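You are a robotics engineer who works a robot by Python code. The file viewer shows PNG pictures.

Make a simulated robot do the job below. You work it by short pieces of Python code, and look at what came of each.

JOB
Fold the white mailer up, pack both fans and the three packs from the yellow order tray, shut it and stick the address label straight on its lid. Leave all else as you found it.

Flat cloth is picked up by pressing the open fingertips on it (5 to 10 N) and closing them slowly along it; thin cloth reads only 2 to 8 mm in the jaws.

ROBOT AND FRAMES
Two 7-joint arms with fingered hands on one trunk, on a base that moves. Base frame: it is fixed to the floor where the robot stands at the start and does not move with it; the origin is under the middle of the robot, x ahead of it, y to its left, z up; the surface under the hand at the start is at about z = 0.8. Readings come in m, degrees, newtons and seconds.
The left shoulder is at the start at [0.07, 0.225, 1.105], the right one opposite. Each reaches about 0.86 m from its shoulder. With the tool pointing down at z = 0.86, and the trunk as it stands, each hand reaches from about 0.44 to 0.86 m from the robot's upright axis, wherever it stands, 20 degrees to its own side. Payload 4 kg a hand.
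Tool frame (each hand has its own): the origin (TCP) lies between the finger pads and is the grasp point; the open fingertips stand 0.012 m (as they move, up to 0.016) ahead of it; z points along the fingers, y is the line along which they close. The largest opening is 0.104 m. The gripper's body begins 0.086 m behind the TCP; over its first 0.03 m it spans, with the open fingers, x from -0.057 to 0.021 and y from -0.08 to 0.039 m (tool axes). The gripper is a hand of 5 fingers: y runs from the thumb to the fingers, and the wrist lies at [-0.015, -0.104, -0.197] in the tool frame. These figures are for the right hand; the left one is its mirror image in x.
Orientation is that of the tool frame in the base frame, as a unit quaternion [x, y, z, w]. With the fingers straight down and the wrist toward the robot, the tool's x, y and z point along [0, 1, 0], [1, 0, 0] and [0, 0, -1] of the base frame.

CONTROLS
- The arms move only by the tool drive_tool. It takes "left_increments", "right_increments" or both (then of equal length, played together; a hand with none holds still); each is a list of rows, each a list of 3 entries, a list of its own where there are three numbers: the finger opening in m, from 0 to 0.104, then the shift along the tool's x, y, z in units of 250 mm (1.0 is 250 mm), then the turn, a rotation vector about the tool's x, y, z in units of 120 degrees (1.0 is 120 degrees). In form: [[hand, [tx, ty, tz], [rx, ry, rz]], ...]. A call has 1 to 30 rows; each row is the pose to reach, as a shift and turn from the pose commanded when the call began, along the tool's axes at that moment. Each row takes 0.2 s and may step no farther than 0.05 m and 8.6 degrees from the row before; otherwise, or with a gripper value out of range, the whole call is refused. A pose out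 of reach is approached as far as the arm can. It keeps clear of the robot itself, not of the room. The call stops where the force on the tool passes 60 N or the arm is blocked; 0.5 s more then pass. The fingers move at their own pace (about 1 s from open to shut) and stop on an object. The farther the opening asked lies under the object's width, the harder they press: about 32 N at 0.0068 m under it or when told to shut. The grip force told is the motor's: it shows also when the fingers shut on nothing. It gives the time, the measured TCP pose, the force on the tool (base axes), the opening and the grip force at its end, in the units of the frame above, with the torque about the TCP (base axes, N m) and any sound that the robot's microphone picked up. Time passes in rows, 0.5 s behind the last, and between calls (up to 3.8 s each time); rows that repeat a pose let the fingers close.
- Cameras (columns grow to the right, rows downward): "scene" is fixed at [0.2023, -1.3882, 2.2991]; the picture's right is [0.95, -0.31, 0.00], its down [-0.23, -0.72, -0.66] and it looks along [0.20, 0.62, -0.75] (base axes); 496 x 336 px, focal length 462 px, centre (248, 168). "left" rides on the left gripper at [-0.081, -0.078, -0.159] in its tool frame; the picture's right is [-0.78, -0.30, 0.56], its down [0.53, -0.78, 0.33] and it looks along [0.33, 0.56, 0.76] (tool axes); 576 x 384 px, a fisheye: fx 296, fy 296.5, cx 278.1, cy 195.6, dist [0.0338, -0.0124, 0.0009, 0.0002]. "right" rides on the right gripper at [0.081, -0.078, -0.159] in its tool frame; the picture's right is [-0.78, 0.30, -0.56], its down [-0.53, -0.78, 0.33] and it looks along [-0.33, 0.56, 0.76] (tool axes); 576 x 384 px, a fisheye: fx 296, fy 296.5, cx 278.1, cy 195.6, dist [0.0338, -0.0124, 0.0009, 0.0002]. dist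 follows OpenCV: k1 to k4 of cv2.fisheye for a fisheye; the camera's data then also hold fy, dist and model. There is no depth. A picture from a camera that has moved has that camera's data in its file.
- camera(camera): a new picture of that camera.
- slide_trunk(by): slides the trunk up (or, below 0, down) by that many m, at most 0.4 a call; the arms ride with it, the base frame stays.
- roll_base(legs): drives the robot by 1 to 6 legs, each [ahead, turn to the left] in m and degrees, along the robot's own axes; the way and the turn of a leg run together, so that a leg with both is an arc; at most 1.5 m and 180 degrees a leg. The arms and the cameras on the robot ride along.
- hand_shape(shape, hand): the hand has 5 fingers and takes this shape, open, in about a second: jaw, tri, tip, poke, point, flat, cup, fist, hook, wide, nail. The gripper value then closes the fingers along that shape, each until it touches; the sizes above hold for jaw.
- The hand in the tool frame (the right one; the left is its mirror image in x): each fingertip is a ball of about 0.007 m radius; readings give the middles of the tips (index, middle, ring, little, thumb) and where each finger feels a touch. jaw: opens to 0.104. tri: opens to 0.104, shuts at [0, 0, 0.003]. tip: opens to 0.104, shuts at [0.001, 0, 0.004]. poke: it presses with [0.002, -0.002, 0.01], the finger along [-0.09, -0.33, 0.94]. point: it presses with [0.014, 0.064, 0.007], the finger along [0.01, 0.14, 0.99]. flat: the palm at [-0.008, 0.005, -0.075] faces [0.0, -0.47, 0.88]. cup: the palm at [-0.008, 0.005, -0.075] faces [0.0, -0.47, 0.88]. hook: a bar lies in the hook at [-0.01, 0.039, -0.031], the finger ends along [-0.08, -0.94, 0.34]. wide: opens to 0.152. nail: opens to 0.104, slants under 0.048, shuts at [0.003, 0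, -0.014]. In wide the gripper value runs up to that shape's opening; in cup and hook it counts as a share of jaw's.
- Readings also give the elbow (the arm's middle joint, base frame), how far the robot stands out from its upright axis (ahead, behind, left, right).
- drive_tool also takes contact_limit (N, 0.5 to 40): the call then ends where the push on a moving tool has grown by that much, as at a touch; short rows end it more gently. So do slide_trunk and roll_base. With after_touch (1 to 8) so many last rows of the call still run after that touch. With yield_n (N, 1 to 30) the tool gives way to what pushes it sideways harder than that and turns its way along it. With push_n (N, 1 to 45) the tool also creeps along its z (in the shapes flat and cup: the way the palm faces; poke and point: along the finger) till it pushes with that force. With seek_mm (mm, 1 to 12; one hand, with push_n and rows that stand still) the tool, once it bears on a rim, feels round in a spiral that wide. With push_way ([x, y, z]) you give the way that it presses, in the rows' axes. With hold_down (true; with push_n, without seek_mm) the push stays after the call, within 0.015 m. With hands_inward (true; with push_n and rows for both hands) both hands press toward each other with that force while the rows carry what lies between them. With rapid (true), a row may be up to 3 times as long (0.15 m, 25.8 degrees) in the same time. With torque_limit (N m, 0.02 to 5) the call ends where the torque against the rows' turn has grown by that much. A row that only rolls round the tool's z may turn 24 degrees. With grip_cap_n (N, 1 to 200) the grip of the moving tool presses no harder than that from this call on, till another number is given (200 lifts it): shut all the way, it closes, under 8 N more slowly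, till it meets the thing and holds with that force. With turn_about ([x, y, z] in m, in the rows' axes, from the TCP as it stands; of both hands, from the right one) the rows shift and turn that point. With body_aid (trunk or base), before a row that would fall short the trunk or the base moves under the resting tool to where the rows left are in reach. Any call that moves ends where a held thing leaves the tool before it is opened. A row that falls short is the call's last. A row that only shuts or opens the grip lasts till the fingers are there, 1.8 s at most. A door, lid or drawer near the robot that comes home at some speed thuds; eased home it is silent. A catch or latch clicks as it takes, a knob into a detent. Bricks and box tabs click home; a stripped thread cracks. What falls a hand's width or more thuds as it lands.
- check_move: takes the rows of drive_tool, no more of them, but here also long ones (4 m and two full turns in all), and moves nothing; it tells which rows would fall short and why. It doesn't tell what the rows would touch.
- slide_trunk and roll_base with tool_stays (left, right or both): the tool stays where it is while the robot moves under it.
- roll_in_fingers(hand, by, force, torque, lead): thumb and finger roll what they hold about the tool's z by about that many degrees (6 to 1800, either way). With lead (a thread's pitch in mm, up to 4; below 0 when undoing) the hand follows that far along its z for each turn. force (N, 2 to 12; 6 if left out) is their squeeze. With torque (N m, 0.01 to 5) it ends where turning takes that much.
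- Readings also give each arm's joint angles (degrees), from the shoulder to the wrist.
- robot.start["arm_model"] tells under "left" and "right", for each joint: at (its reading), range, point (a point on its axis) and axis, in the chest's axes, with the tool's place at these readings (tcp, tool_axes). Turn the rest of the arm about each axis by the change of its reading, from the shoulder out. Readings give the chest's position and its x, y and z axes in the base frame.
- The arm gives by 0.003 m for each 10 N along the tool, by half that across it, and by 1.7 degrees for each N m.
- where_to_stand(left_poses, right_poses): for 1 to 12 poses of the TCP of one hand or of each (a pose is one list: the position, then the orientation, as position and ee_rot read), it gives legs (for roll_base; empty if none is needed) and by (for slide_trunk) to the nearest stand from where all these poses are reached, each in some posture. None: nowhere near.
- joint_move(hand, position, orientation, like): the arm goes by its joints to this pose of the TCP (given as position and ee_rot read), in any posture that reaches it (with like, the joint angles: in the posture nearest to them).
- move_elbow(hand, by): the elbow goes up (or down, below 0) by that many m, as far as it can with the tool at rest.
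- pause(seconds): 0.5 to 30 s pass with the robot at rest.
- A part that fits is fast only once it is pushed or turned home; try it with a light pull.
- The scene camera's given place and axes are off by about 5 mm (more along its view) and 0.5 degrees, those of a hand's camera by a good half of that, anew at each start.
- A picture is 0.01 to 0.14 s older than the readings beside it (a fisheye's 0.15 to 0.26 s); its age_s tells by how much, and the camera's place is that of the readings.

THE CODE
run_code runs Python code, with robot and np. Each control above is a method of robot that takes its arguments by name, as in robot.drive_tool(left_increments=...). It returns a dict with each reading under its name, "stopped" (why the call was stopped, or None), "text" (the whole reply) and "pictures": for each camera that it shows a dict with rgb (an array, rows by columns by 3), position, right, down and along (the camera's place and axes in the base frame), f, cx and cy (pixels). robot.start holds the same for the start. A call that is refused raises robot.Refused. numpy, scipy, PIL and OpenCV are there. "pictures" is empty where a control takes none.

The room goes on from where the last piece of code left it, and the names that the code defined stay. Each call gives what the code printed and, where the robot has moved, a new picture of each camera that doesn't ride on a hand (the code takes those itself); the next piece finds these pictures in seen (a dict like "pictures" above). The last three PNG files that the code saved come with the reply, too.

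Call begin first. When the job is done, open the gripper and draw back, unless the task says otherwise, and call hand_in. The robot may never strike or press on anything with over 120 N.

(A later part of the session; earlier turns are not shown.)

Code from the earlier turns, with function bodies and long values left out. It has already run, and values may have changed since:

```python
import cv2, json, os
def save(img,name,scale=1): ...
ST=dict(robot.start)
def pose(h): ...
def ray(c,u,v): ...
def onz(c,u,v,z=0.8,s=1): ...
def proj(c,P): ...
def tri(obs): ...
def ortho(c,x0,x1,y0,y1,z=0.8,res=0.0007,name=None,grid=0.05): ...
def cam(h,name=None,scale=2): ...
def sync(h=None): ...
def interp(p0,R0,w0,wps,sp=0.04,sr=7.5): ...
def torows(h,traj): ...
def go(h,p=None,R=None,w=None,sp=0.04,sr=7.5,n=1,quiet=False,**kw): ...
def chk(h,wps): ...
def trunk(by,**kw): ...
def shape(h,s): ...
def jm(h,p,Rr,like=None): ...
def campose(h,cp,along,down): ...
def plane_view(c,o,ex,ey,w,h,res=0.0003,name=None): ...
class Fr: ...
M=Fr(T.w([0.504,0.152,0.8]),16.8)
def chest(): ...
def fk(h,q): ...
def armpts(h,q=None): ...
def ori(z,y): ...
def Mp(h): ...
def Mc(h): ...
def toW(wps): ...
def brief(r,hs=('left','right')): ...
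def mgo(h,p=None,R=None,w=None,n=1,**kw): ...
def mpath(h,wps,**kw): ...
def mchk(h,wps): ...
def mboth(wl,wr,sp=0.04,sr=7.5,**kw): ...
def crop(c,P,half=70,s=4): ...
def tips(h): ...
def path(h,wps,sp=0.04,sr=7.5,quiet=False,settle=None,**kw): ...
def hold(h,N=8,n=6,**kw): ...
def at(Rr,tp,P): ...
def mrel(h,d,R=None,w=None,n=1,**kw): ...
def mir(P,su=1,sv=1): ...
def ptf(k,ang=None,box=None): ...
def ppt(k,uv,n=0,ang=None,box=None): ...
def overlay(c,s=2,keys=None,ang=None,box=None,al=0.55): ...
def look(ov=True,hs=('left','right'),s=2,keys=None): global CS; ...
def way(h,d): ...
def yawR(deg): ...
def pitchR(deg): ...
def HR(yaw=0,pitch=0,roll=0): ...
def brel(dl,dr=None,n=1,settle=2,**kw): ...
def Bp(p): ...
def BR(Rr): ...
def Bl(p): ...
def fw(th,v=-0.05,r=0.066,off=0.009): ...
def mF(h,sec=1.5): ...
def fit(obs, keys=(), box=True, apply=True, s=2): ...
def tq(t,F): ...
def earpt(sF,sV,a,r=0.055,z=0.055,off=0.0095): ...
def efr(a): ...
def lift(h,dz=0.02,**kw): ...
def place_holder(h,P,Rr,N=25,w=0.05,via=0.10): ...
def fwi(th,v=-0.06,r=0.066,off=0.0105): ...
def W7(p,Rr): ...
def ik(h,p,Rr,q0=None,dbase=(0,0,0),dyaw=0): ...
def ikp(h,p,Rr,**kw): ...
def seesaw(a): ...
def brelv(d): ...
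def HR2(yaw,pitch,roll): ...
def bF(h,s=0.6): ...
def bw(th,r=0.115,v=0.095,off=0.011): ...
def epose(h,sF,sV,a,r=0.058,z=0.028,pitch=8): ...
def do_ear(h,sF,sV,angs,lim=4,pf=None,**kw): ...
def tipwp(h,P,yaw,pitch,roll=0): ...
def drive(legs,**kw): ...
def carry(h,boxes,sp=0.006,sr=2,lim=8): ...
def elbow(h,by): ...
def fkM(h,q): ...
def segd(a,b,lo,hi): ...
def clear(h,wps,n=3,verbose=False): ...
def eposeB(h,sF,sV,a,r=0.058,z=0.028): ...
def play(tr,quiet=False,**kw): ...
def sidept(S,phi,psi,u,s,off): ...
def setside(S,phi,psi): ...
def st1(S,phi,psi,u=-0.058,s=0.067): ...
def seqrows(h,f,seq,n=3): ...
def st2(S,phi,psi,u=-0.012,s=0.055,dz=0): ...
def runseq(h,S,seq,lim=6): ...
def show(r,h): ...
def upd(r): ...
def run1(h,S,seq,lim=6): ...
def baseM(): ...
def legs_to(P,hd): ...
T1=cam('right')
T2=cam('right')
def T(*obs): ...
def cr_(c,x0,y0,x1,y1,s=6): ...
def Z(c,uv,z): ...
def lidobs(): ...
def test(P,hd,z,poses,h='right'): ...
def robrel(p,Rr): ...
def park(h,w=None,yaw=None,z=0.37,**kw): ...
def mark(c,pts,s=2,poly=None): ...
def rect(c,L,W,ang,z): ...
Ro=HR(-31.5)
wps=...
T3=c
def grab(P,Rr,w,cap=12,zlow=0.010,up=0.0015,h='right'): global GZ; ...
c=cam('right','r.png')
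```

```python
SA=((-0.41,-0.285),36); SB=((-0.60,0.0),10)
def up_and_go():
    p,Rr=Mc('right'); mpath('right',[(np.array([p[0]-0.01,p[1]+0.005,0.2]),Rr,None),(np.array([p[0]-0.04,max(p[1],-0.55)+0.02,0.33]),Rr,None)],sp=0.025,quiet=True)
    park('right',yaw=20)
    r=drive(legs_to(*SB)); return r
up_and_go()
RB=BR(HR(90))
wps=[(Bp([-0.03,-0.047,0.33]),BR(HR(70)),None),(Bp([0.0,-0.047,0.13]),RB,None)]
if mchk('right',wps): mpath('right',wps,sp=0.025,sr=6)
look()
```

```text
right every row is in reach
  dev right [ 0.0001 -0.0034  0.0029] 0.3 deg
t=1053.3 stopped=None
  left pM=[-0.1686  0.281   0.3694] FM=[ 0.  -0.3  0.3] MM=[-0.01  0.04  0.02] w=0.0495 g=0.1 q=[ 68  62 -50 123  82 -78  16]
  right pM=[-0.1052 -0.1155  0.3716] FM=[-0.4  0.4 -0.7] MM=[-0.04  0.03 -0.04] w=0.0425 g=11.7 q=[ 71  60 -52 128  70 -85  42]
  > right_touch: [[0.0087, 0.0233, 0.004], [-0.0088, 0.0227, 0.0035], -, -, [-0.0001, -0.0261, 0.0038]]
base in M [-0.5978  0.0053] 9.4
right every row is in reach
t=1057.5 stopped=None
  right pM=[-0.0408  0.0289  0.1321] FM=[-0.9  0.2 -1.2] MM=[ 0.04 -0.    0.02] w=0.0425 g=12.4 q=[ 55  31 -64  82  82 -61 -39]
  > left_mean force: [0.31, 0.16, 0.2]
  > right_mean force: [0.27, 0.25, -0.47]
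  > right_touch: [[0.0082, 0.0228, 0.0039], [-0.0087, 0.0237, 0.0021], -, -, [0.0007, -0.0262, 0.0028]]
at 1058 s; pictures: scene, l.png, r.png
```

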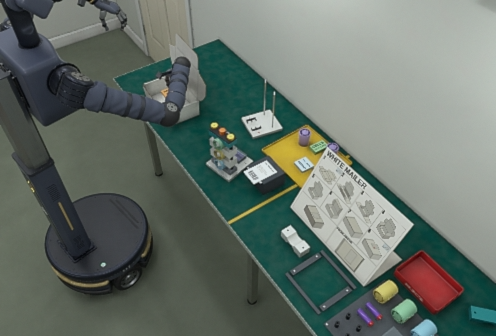

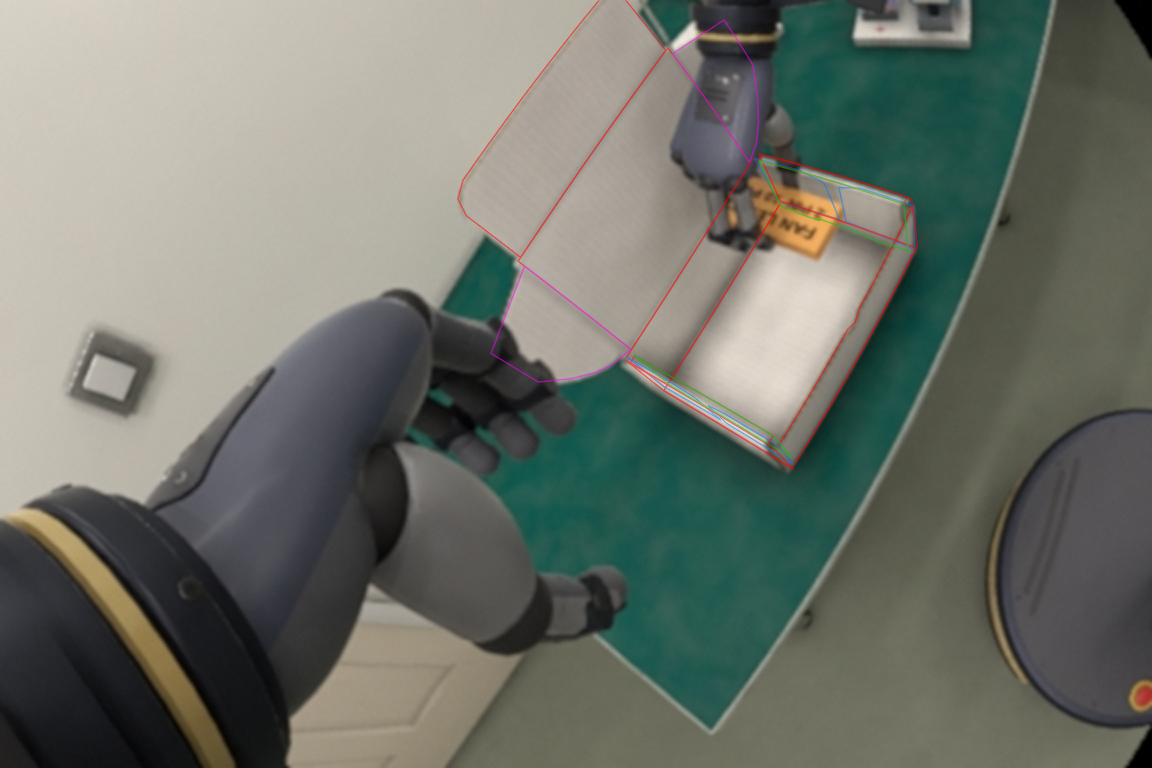

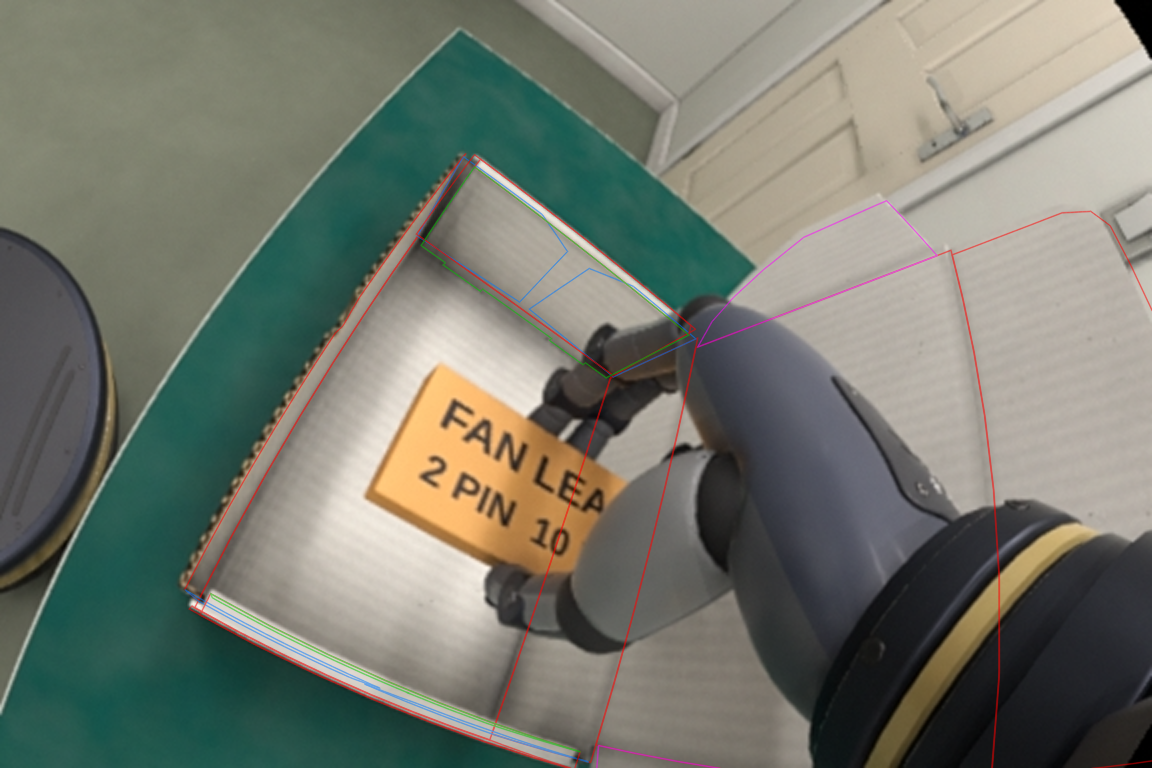

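```python
def put(Pb,Rr,zexp,wopen,h='right'):
    wps=[(Bp([Pb[0],Pb[1],0.12]),Rr,None),(Bp([Pb[0],Pb[1],zexp+0.012]),Rr,None)]
    if not mchk(h,wps): return False
    r=mpath(h,wps,sp=0.01,quiet=True,contact_limit=4)
    if r['stopped']: return False
    r=mpath(h,[(Bp([Pb[0],Pb[1],zexp-0.008]),Rr,None)],sp=0.002,quiet=True,contact_limit=3)
    z=Mp(h)[0][2]; print('down at',z,'expected',zexp,mF(h,0.5))
    if z>zexp+0.005: return False
    sync(h)
    for i in range(2): mgo(h,None,None,wopen,n=4,quiet=True)
    sync(h); p,R_=Mc(h)
    r=mpath(h,[(p+[0,0,0.02],R_,wopen,3),(np.array([p[0],p[1],0.13]),R_,wopen)],sp=0.015,quiet=True,contact_limit=4)
    return True
print(put((0.012,-0.047),RB,GZ+0.001,0.062))
look(False)
```

```text
right every row is in reach
  dev right [ 0.0012 -0.0007  0.0057] 0.2 deg
t=1064.9 stopped=stopped in row 10 (right hand): the force on the tool changed by as much as was asked; the commanded pose now lies on the row's line, as far along as the tool got
  right pM=[-0.0283  0.0276  0.0159] FM=[-0.1  0.4  1.4] MM=[-0.01  0.03  0.03] w=0.0432 g=11.8 q=[ 48  23 -65  63  84 -53 -56]
  > right_touch: [[0.0077, 0.0237, 0.0042], [-0.0094, 0.023, 0.0029], -, -, [0.0, -0.0265, 0.0027]]
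  > stopped in row 10 (right hand): the force on the tool changed by as much as was asked; the commanded pose now lies on the row's line, as far along as the tool got
down at 0.015899999999999914 expected 0.018199999999999994 [-0.1   0.08  0.95]
True
at 1074 s; pictures: scene, l.png, r.png
```

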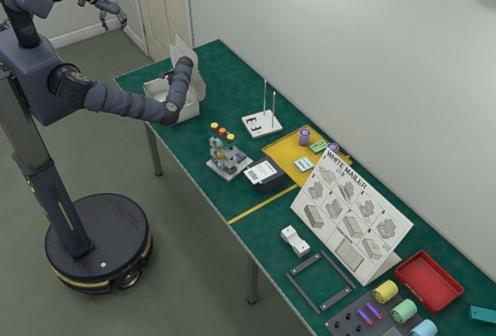

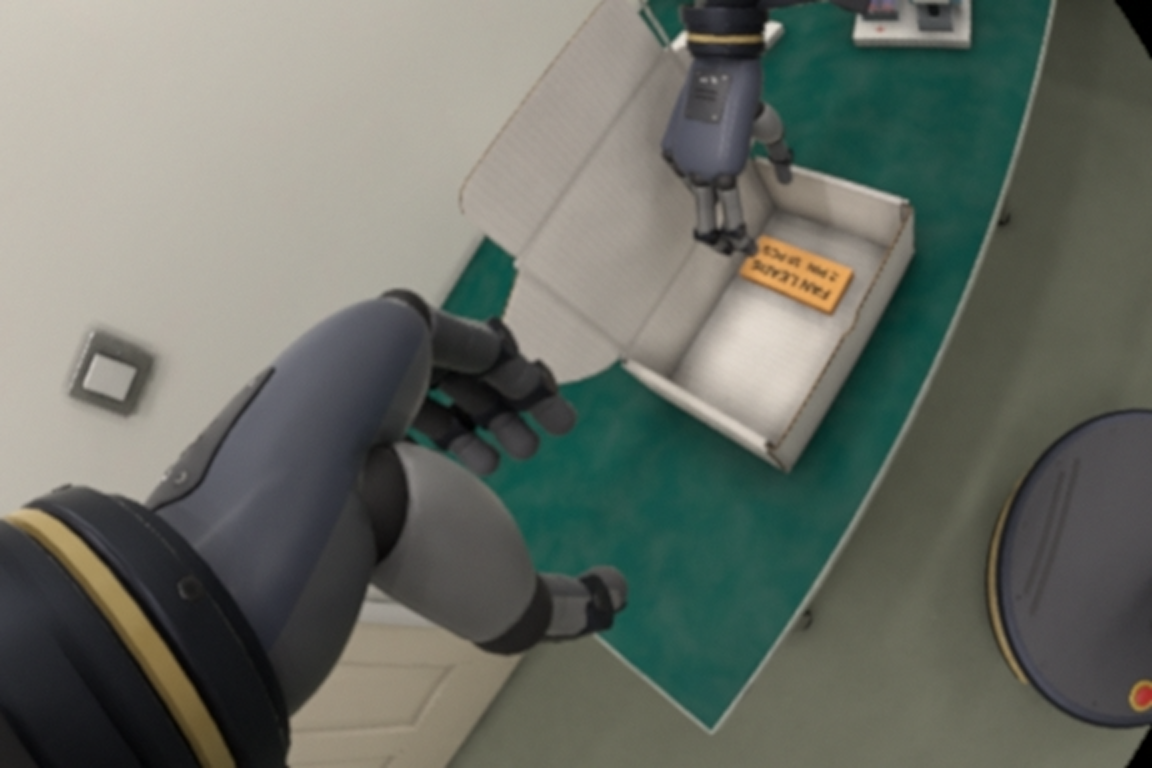

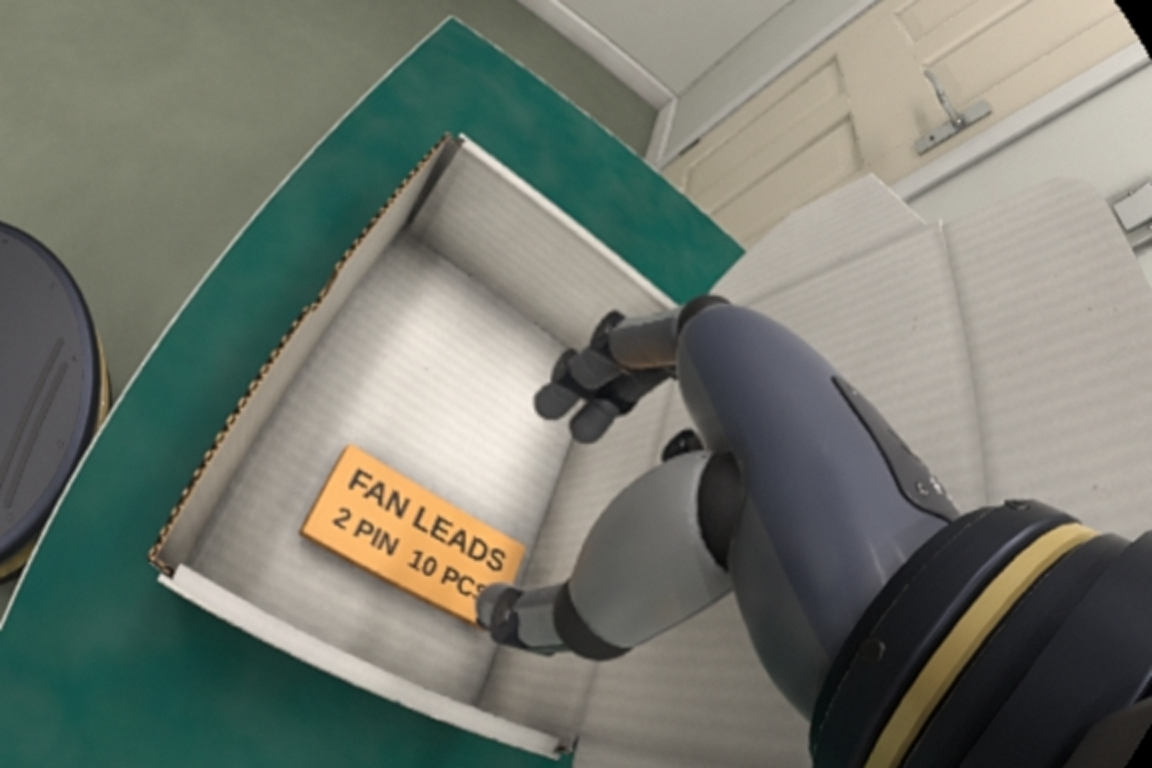

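```python
def back_to_tray(w):
    p,Rr=Mc('right'); mpath('right',[(p+[-0.04,-0.02,0.2],BR(HR(70)),w)],sp=0.025,sr=6,quiet=True)
    park('right',w,yaw=20)
    return drive(legs_to(*SA))
def hover(P,Rr,w,z=0.06):
    wps=[(np.array([P[0]-0.04,max(P[1],-0.56)+0.02,0.33]),Rr,w),(np.array([P[0],P[1],0.18]),Rr,w),(np.array([P[0],P[1],z]),Rr,w)]
    c_=clear('right',wps)
    if c_>0.01 and mchk('right',wps): mpath('right',wps,sp=0.025,sr=6); return True
back_to_tray(0.08)
Rb=HR(-2)
hover((0.2425,-0.595),Rb,0.08)
c=cam('right'); T4=c; save(mark(c,rect((0.2428,-0.595),0.06,0.06,-2,0.016)+[[0.328,-0.489,0.067],[0.368,-0.6235,0.067]]),'r.png')
print(M.l(ST['right_elbow']))
```

```text
right every row is in reach
t=1087.3 stopped=None
  left pM=[-0.1514  0.1594  0.3702] FM=[-0.3  0.2  1. ] MM=[-0.03 -0.05  0.02] w=0.0495 g=0.1 q=[ 69  62 -50 123  82 -78  16]
  right pM=[ 0.0918 -0.1639  0.369 ] FM=[ 0.3 -0.1  0.5] MM=[-0.   -0.01 -0.01] w=0.0784 g=0.1 q=[ 70  60 -51 127  70 -85  41]
base in M [-0.4096 -0.2831] 36.6
right clearance {'tower': (np.float64(0.153), array([ 0.24, -0.6 ,  0.06])), 'rod1': (np.float64(0.22), array([ 0.13, -0.3 ,  0.36])), 'rod2': (np.float64(0.164), array([ 0.24, -0.6 ,  0.06])), 'board': (np.float64(0.056), array([ 0.24, -0.6 ,  0.06])), 'printer': (np.float64(0.077), array([ 0.24, -0.6 ,  0.06])), 'lid': (np.float64(0.123), array([ 0.1 , -0.19,  0.37]))}
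right every row is in reach
t=1093.7 stopped=None
  right pM=[ 0.2429 -0.5946  0.06  ] FM=[-0.5 -0.5 -0.1] MM=[ 0.02  0.02 -0.02] w=0.0784 g=0.0 q=[  62   96 -112   94   21  -22   97]
  > left_mean force: [0.29, -0.44, 0.15]
  > right_mean force: [0.26, -0.01, -0.15]
[-0.0396 -0.7005  0.4933]
at 1094 s; pictures: scene, r.png
```

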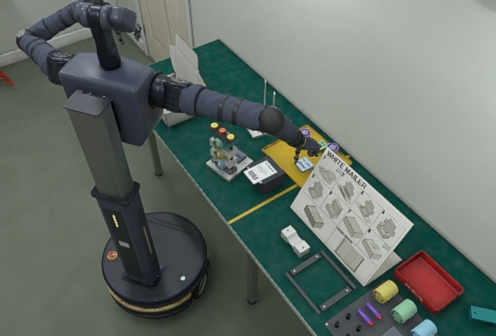

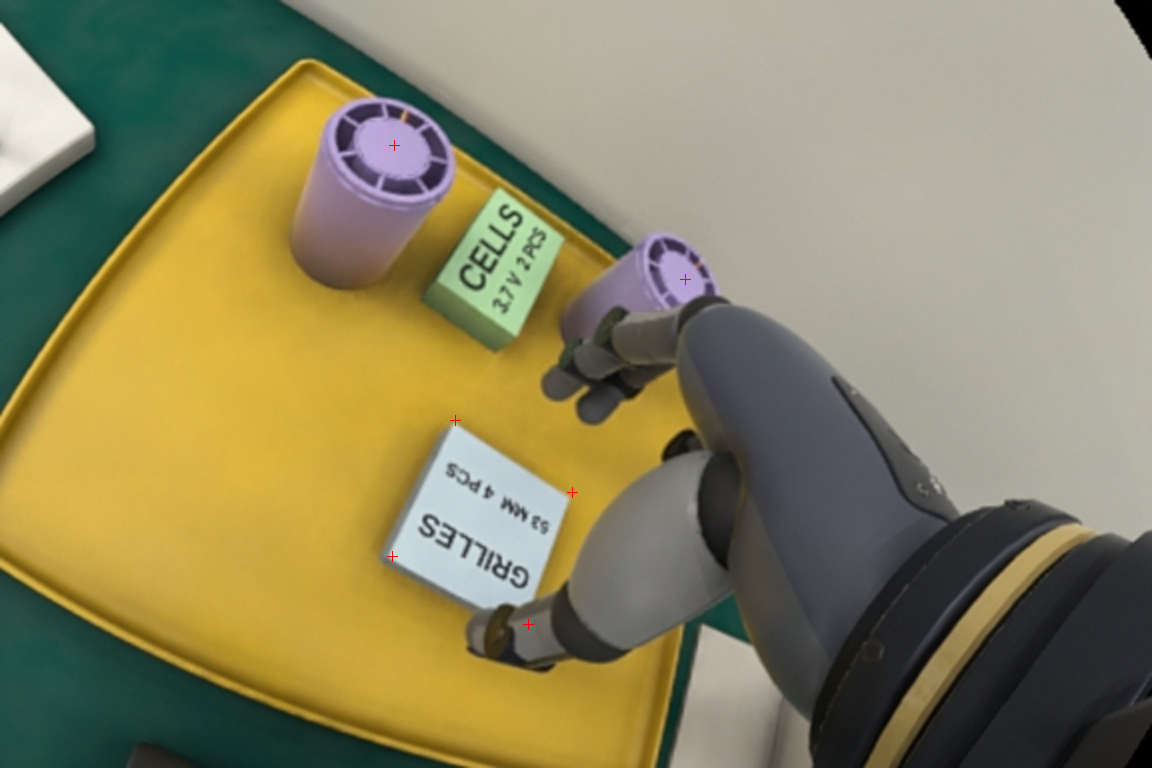

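```python
if grab((0.2418,-0.595),Rb,0.08):
    mrel('right',[0,0,0.04],sp=0.008); print(mF('right',1.0))
c=cam('right','r.png')
```

```text
dev right [-0.     -0.0005  0.0059] 0.2 deg
t=1098.0 stopped=stopped in row 14 (right hand): the force on the tool changed by as much as was asked; the commanded pose now lies on the row's line, as far along as the tool got
  right pM=[ 0.2416 -0.5955  0.0159] FM=[-1.6  0.1  1.5] MM=[-0.03 -0.07 -0.02] w=0.0793 g=0.0 q=[  60   90 -118   88    4  -20  119]
  > right_touch: [-, [-0.0122, 0.0475, 0.0126], -, -, -]
  > stopped in row 14 (right hand): the force on the tool changed by as much as was asked; the commanded pose now lies on the row's line, as far along as the tool got
touch z 0.015899999999999914 [None, [-0.0122, 0.0475, 0.0126], None, None, None]
w 0.0556 12.0 [[0.0078, 0.03, 0.0042], [-0.0086, 0.0295, 0.0036], None, None, [-0.0002, -0.0312, 0.0033]] [-0.18 -0.07 -0.05]
t=1103.9 stopped=None
  right pM=[ 0.2414 -0.5941  0.055 ] FM=[-0.2  0.2  0.1] MM=[-0.   -0.05  0.  ] w=0.0552 g=11.7 q=[  61   96 -112   94   20  -22   99]
  > left_mean force: [-0.12, 0.01, 0.15]
  > right_mean force: [-0.11, 0.22, 0.11]
  > right_touch: [[0.0077, 0.03, 0.004], [-0.0089, 0.0302, 0.0038], -, -, [-0.001, -0.0316, 0.0023]]
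[-0.22 -0.36  0.17]
at 1105 s; pictures: scene, r.png
```

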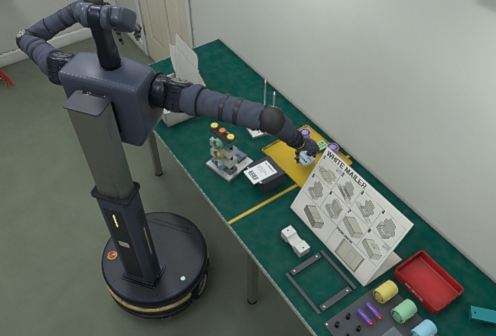

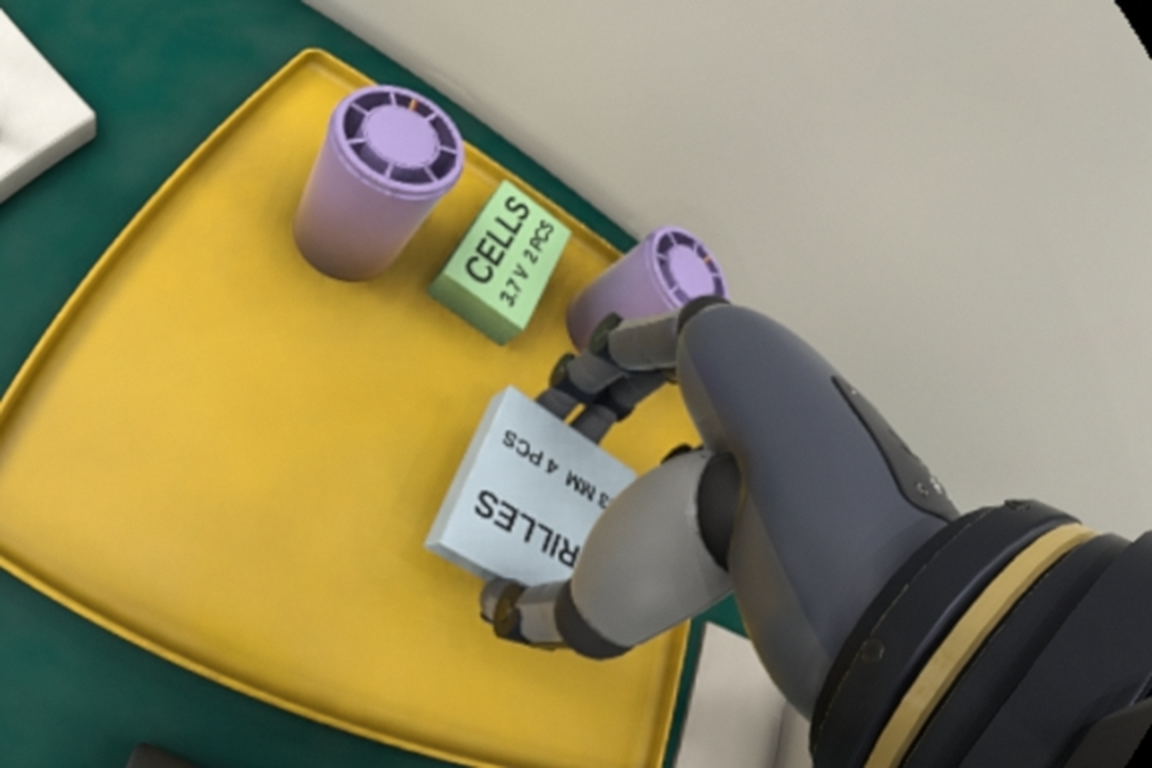

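```python
def up_and_go():
    p,Rr=Mc('right'); wps=[(np.array([p[0],p[1],max(0.14,p[2])]),Rr,None),(np.array([0.22,-0.49,0.22]),HR(10),None),(np.array([0.16,-0.40,0.35]),HR(25),None)]
    if clear('right',wps)>0.02 and mchk('right',wps):
        mpath('right',wps,sp=0.025,sr=6)
        park('right',yaw=20)
        return drive(legs_to(*SB))
def over_box(u,v,z=0.13,Rr=None):
    Rr=RB if Rr is None else Rr
    wps=[(Bp([-0.03,v,0.33]),BR(HR(70)),None),(Bp([min(u,0.005),v,z]),Rr,None)]
    if mchk('right',wps): mpath('right',wps,sp=0.025,sr=6)
if up_and_go(): over_box(0.012,-0.047)
look()
```

```text
right clearance {'tower': (np.float64(0.153), array([ 0.24, -0.6 ,  0.08])), 'rod1': (np.float64(0.223), array([ 0.2 , -0.46,  0.26])), 'rod2': (np.float64(0.143), array([ 0.22, -0.49,  0.22])), 'board': (np.float64(0.063), array([ 0.24, -0.6 ,  0.08])), 'printer': (np.float64(0.094), array([ 0.24, -0.6 ,  0.08])), 'lid': (np.float64(0.278), array([ 0.19, -0.44,  0.28]))}
right every row is in reach
t=1108.9 stopped=None
  right pM=[ 0.1591 -0.3994  0.3491] FM=[ 0.2 -0.2 -0.4] MM=[0.02 0.04 0.01] w=0.0551 g=12.0 q=[ 67 107 -61 132  76 -63  44]
  > left_mean force: [-0.22, 0.1, -0.31]
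  > right_mean force: [-0.2, 0.16, -0.12]
  > right_touch: [[0.008, 0.0298, 0.0037], [-0.008, 0.0306, 0.0041], -, -, [-0.0017, -0.0309, 0.0034]]
right every row is in reach
t=1122.0 stopped=None
  left pM=[-0.1784  0.2829  0.3683] FM=[-0.2 -0.2  0. ] MM=[ 0.04  0.01 -0.02] w=0.0495 g=0.0 q=[ 68  62 -50 123  82 -77  16]
  right pM=[-0.1063 -0.1104  0.3674] FM=[ 0.4 -0.3 -0.2] MM=[-0.01 -0.02  0.  ] w=0.0544 g=11.8 q=[ 72  60 -54 128  70 -84  42]
  > right_touch: [[0.0087, 0.0299, 0.0038], [-0.0084, 0.0302, 0.0039], -, -, [-0.0016, -0.0313, 0.0034]]
base in M [-0.6038  0.0008] 10.3
right every row is in reach
t=1125.8 stopped=None
  right pM=[-0.0368  0.0273  0.1294] FM=[-0.5  0.6  0.1] MM=[-0.01 -0.01  0.02] w=0.0543 g=12.0 q=[ 56  31 -65  80  83 -60 -40]
  > left_mean force: [0.27, -0.07, 0.04]
  > right_mean force: [0.13, 0.31, -0.28]
  > right_touch: [[0.009, 0.03, 0.0037], [-0.0075, 0.0301, 0.0041], -, -, [-0.0007, -0.0313, 0.0026]]
at 1126 s; pictures: scene, l.png, r.png
```

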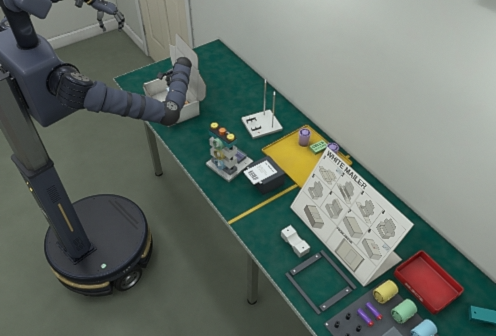

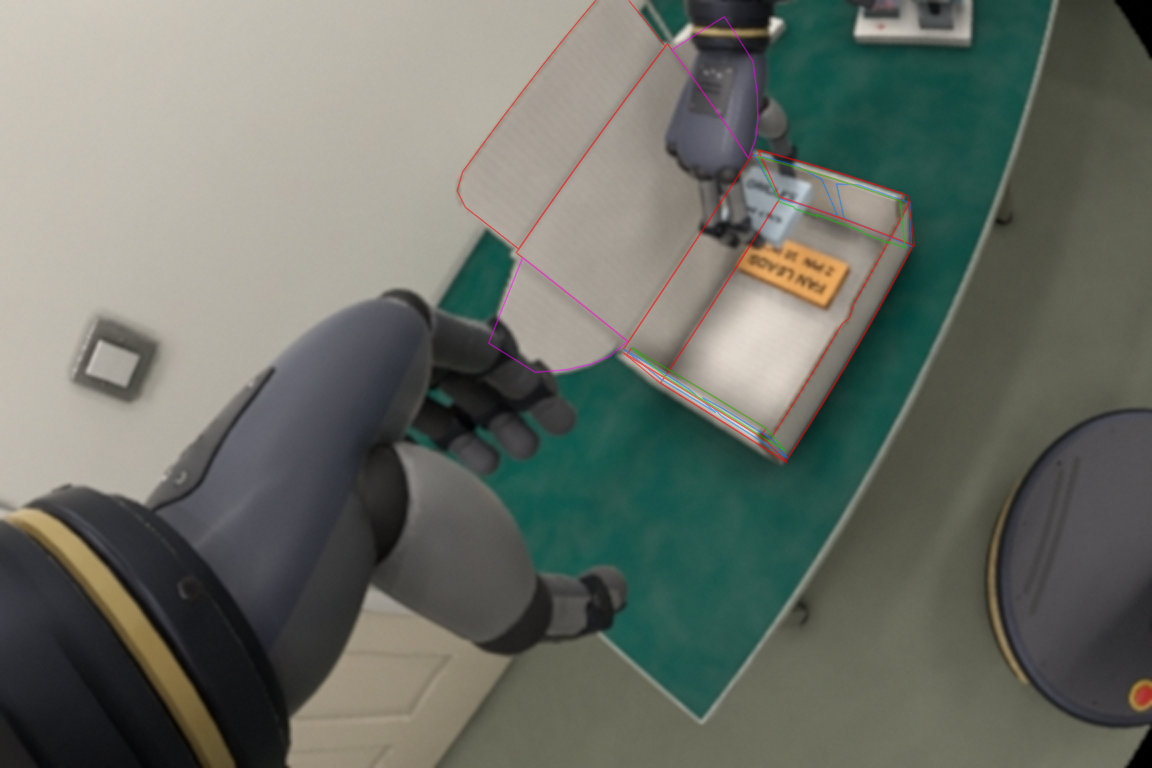

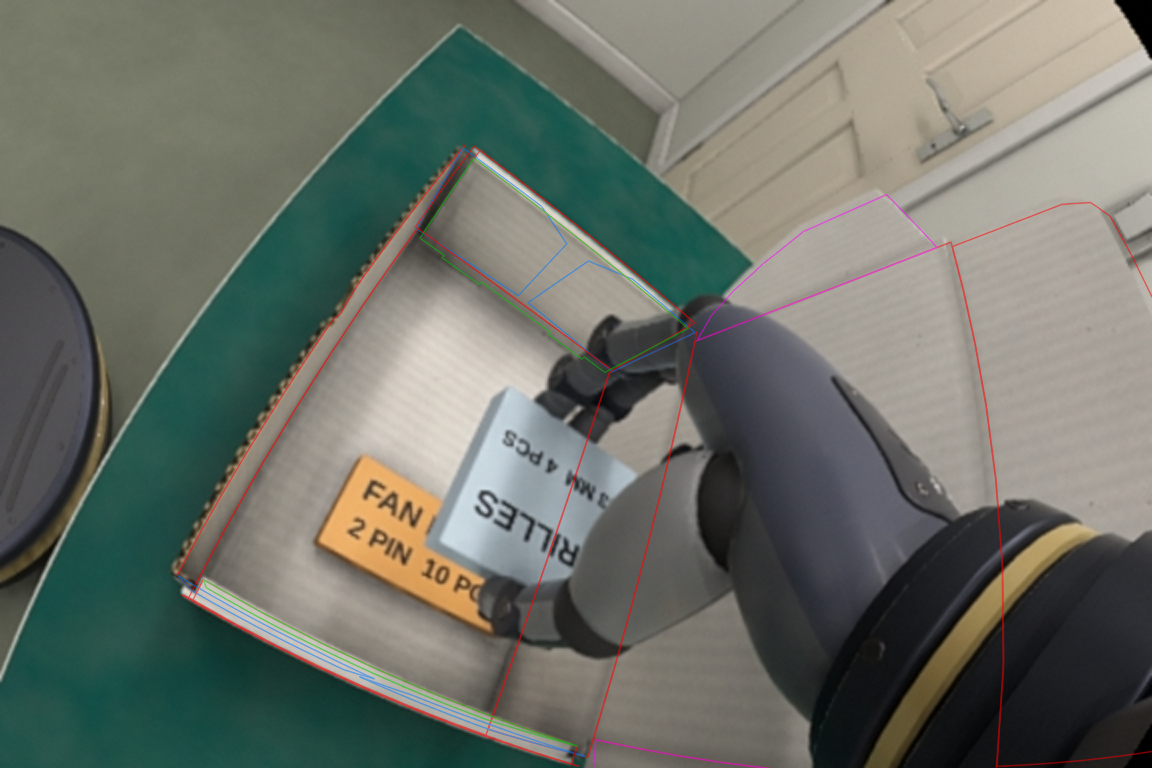

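```python
print(put((0.014,-0.047),RB,GZ+0.013,0.072))
look(False)
```

```text
right every row is in reach
  dev right [-0.0005  0.0005  0.009 ] 0.3 deg
t=1132.2 stopped=stopped in row 8 (right hand): the force on the tool changed by as much as was asked; the commanded pose now lies on the row's line, as far along as the tool got
  right pM=[-0.0276  0.0292  0.0296] FM=[-0.4 -0.3  1. ] MM=[-0.   -0.01  0.01] w=0.0544 g=12.2 q=[ 49  24 -66  64  85 -53 -55]
  > right_touch: [[0.0092, 0.0297, 0.0039], [-0.0079, 0.0297, 0.0031], -, -, [0.0002, -0.031, 0.0027]]
  > stopped in row 8 (right hand): the force on the tool changed by as much as was asked; the commanded pose now lies on the row's line, as far along as the tool got
down at 0.02959999999999996 expected 0.028599999999999945 [0.15 0.21 0.91]
True
at 1140 s; pictures: scene, l.png, r.png
```

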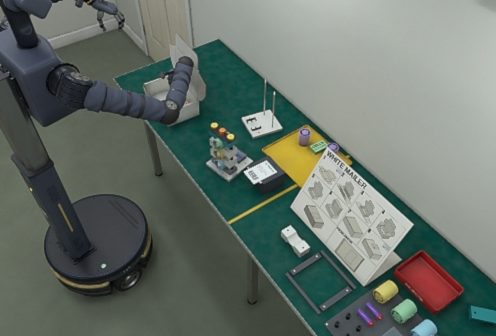

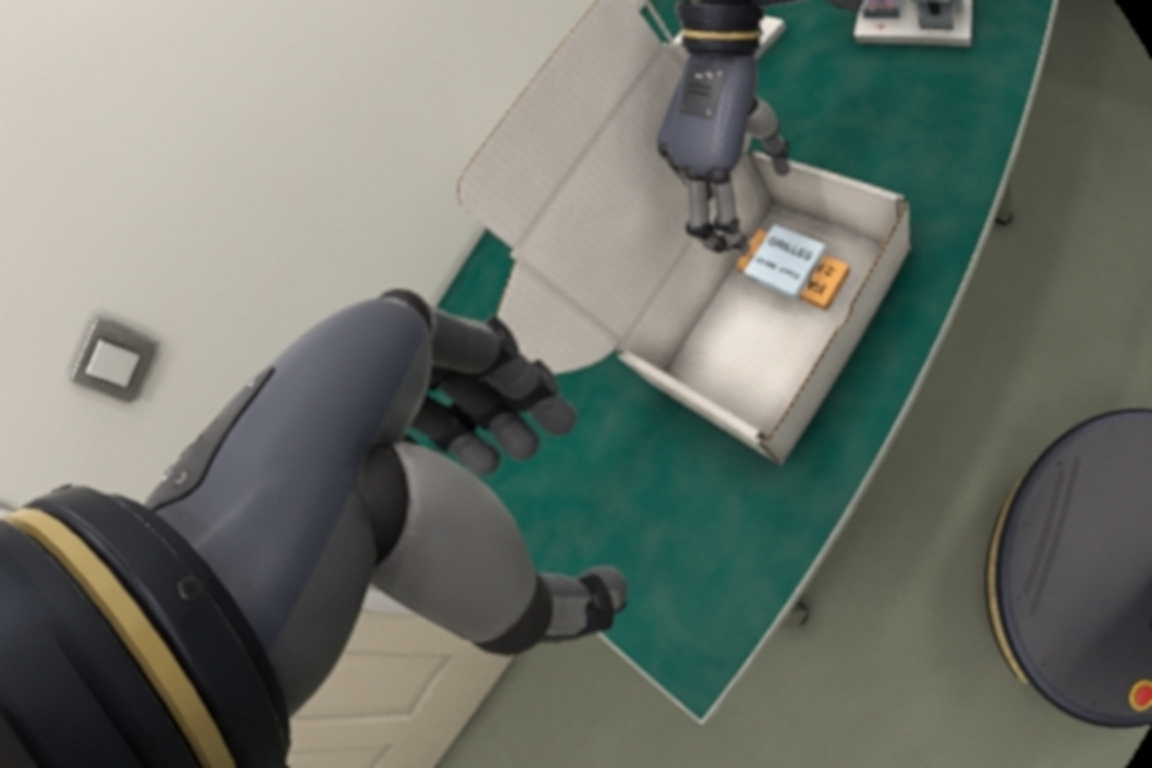

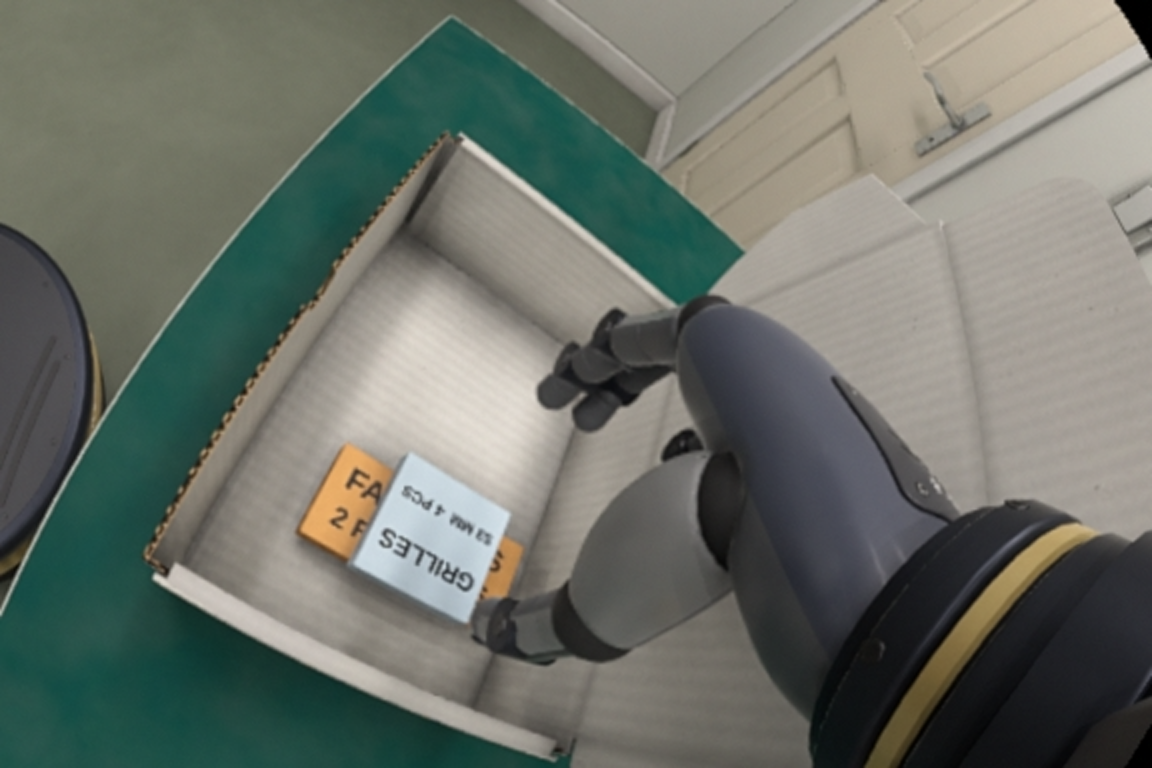

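```python
back_to_tray(0.072)
Rf=HR(-8)
print(hover((0.367,-0.6235),Rf,0.072,z=0.10))
c=cam('right'); T5=c; save(mark(c,[[0.328,-0.489,0.067],[0.368,-0.6235,0.067]]),'r.png')
print(M.l(ST['right_elbow']))
```

```text
right every row is in reach
t=1154.2 stopped=None
  left pM=[-0.1386  0.1422  0.3698] FM=[-0.3  0.5  0.3] MM=[0.02 0.   0.01] w=0.0495 g=0.1 q=[ 68  62 -50 123  82 -77  16]
  right pM=[ 0.0847 -0.1926  0.3712] FM=[-0.1  0.   0.3] MM=[ 0.02 -0.01  0.  ] w=0.0726 g=0.1 q=[ 71  60 -53 127  70 -85  42]
base in M [-0.4231 -0.2859] 33.1
right clearance {'tower': (np.float64(0.211), array([ 0.37, -0.62,  0.1 ])), 'rod1': (np.float64(0.209), array([ 0.18, -0.33,  0.35])), 'rod2': (np.float64(0.169), array([ 0.37, -0.62,  0.1 ])), 'board': (np.float64(0.051), array([ 0.37, -0.62,  0.1 ])), 'printer': (np.float64(0.194), array([ 0.37, -0.62,  0.1 ])), 'lid': (np.float64(0.139), array([ 0.1 , -0.22,  0.37]))}
right every row is in reach
t=1161.9 stopped=None
  right pM=[ 0.366  -0.6253  0.0995] FM=[-1.5  0.6 -0.4] MM=[-0.02 -0.01  0.01] w=0.0726 g=0.0 q=[ 39  78 -65  61  68 -30  39]
  > left_mean force: [-0.22, -0.06, -0.15]
  > right_mean force: [-0.2, 0.06, 0.27]
True
[-0.019  -0.666   0.4351]
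at 1162 s; pictures: scene, r.png
```

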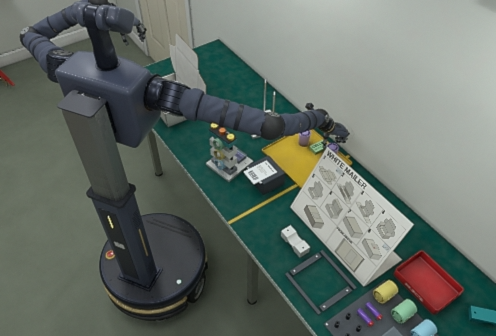

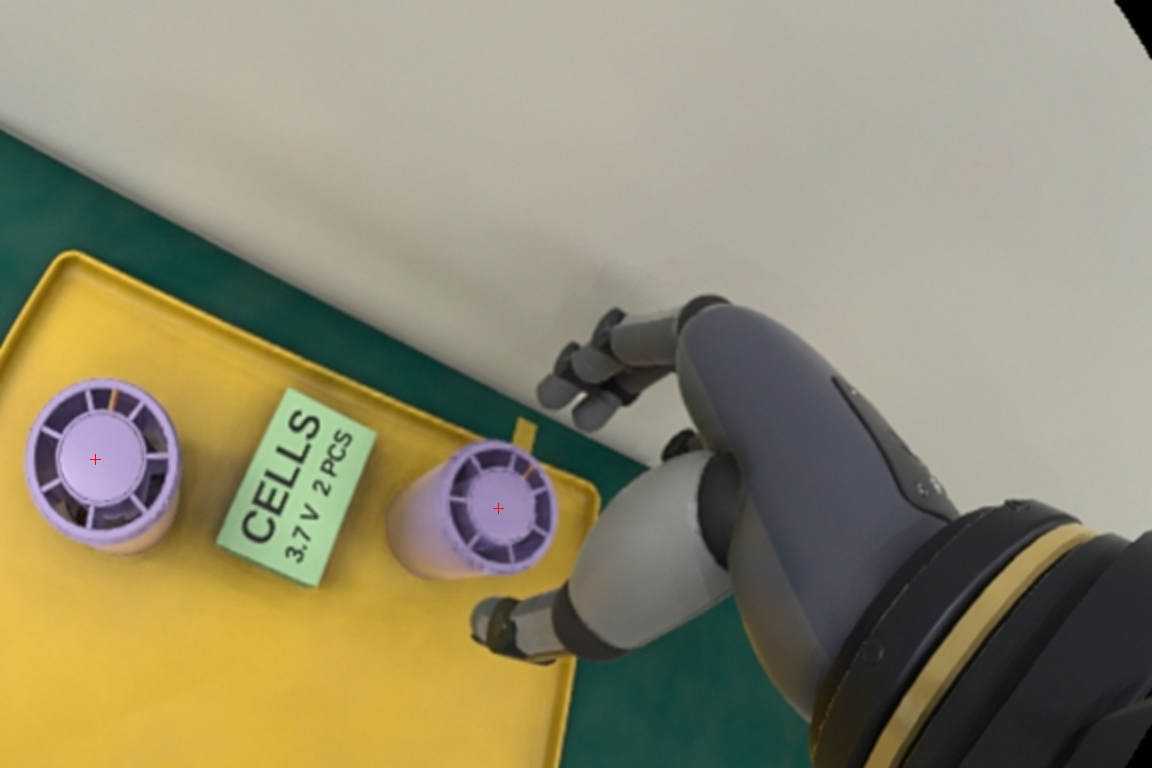

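```python
def grabfan(P,Rr,z=0.05):
    wps=[(np.array([P[0],P[1],0.095]),Rr,0.072,2),(np.array([P[0],P[1],z]),Rr,0.072)]
    if not mchk('right',wps): return False
    r=mpath('right',wps,sp=0.006,quiet=True,contact_limit=3.5)
    if r['stopped']: return False
    mgo('right',None,None,n=2,quiet=True)
    r=mgo('right',None,None,0.0,n=7,grip_cap_n=12,quiet=True); print('w',ST['right_width'],ST['right_finger_force'],ST['right_touch'],mF('right',0.5))
    global GZ; GZ=Mp('right')[0][2]
    mrel('right',[0,0,0.04],sp=0.008); print(mF('right',1.0))
    return True
P=Z(T5,(506,506),0.067); print(P)
grabfan(P,Rf)
c=cam('right','r.png')
```

```text
[ 0.3701 -0.6264  0.067 ]
right every row is in reach
w 0.0435 12.3 [[0.0078, 0.0241, 0.004], [-0.007, 0.0222, 0.0039], None, None, [0.0004, -0.0259, 0.0033]] [-0.11  0.36  0.06]
t=1170.5 stopped=None
  right pM=[ 0.3682 -0.6284  0.091 ] FM=[ 0.5 -0.4 -1.2] MM=[-0.   -0.01  0.  ] w=0.0435 g=11.9 q=[ 40  77 -68  59  70 -29  38]
  > left_mean force: [-0.26, 0.12, -0.08]
  > right_mean force: [-0.19, -0.02, -0.15]
  > right_touch: [[0.0076, 0.0233, 0.0044], [-0.008, 0.0233, 0.0041], -, -, [0.0, -0.0258, 0.0035]]
[-0.09  0.27 -0.52]
at 1172 s; pictures: scene, r.png
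```

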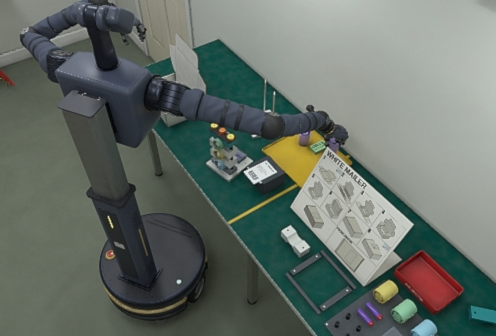

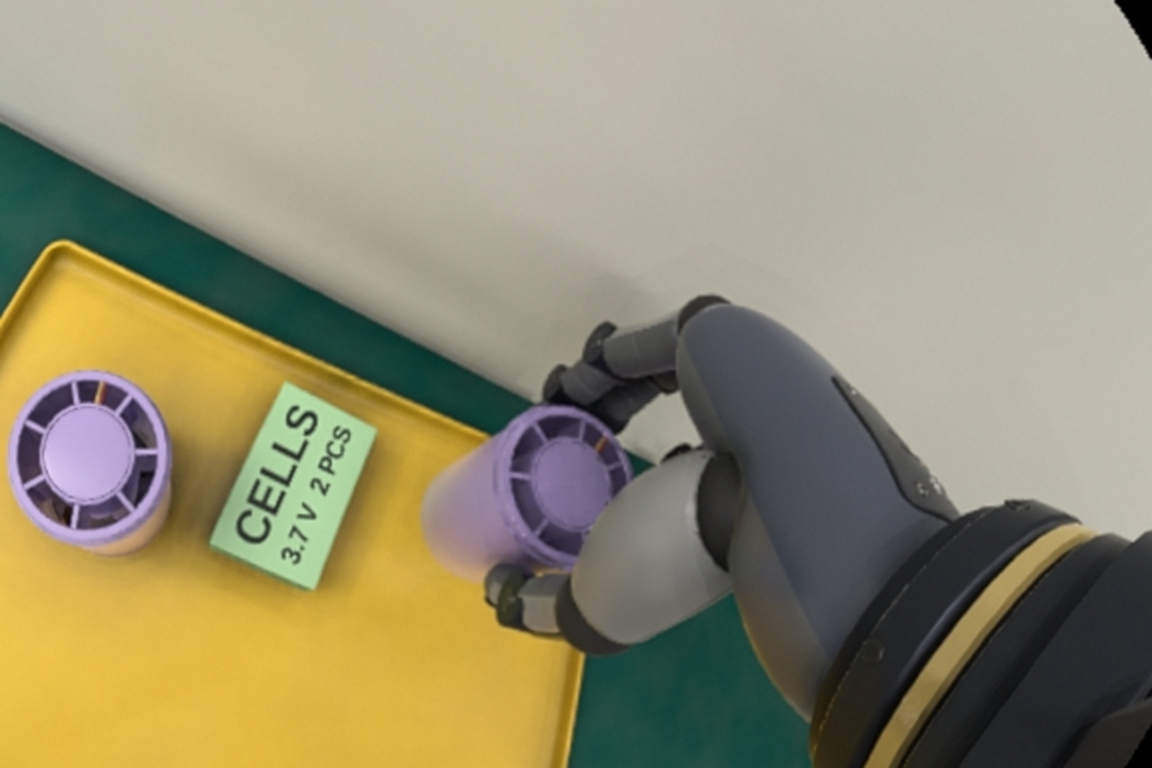

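```python
if up_and_go(): over_box(0.005,0.048,z=0.15)
look()
```

```text
right clearance {'tower': (np.float64(0.179), array([ 0.22, -0.49,  0.22])), 'rod1': (np.float64(0.223), array([ 0.2 , -0.46,  0.26])), 'rod2': (np.float64(0.143), array([ 0.22, -0.49,  0.22])), 'board': (np.float64(0.051), array([ 0.37, -0.63,  0.12])), 'printer': (np.float64(0.189), array([ 0.22, -0.49,  0.22])), 'lid': (np.float64(0.278), array([ 0.19, -0.44,  0.28]))}
right every row is in reach
t=1175.7 stopped=None
  right pM=[ 0.1602 -0.402   0.3482] FM=[ 0.7 -0.  -0.4] MM=[ 0.02 -0.01  0.  ] w=0.0430 g=12.0 q=[ 52 101 -46 128  75 -63  44]
  > left_mean force: [0.57, -0.04, 0.46]
  > right_mean force: [-0.26, 0.14, -0.35]
  > right_touch: [[0.0079, 0.0238, 0.0036], [-0.0067, 0.0236, 0.0048], -, -, [0.0005, -0.0263, 0.0021]]
right every row is in reach
t=1188.8 stopped=None
  left pM=[-0.1559  0.2698  0.368 ] FM=[-0.6  0.6  0.6] MM=[ 0.   -0.03  0.03] w=0.0495 g=0.1 q=[ 68  62 -50 123  82 -77  16]
  right pM=[-0.1022 -0.1267  0.3709] FM=[-0.9 -0.5 -0.3] MM=[0.01 0.02 0.  ] w=0.0423 g=12.1 q=[ 66  58 -46 128  68 -89  41]
  > right_touch: [[0.008, 0.0242, 0.0037], [-0.0081, 0.0222, 0.0037], -, -, [0.0008, -0.0258, 0.003]]
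base in M [-0.5939  0.0087] 7.9
right every row is in reach
t=1193.7 stopped=None
  right pM=[-0.0306  0.1229  0.1491] FM=[-0.3 -0.4 -0.7] MM=[0.01 0.03 0.  ] w=0.0422 g=11.8 q=[ 58  14 -64  71  76 -63 -35]
  > left_mean force: [-0.11, -0.01, -0.22]
  > right_mean force: [0.12, -0.08, -0.48]
  > right_touch: [[0.0081, 0.0245, 0.0036], [-0.0069, 0.0221, 0.0041], -, -, [-0.0004, -0.0259, 0.0027]]
at 1194 s; pictures: scene, l.png, r.png
```

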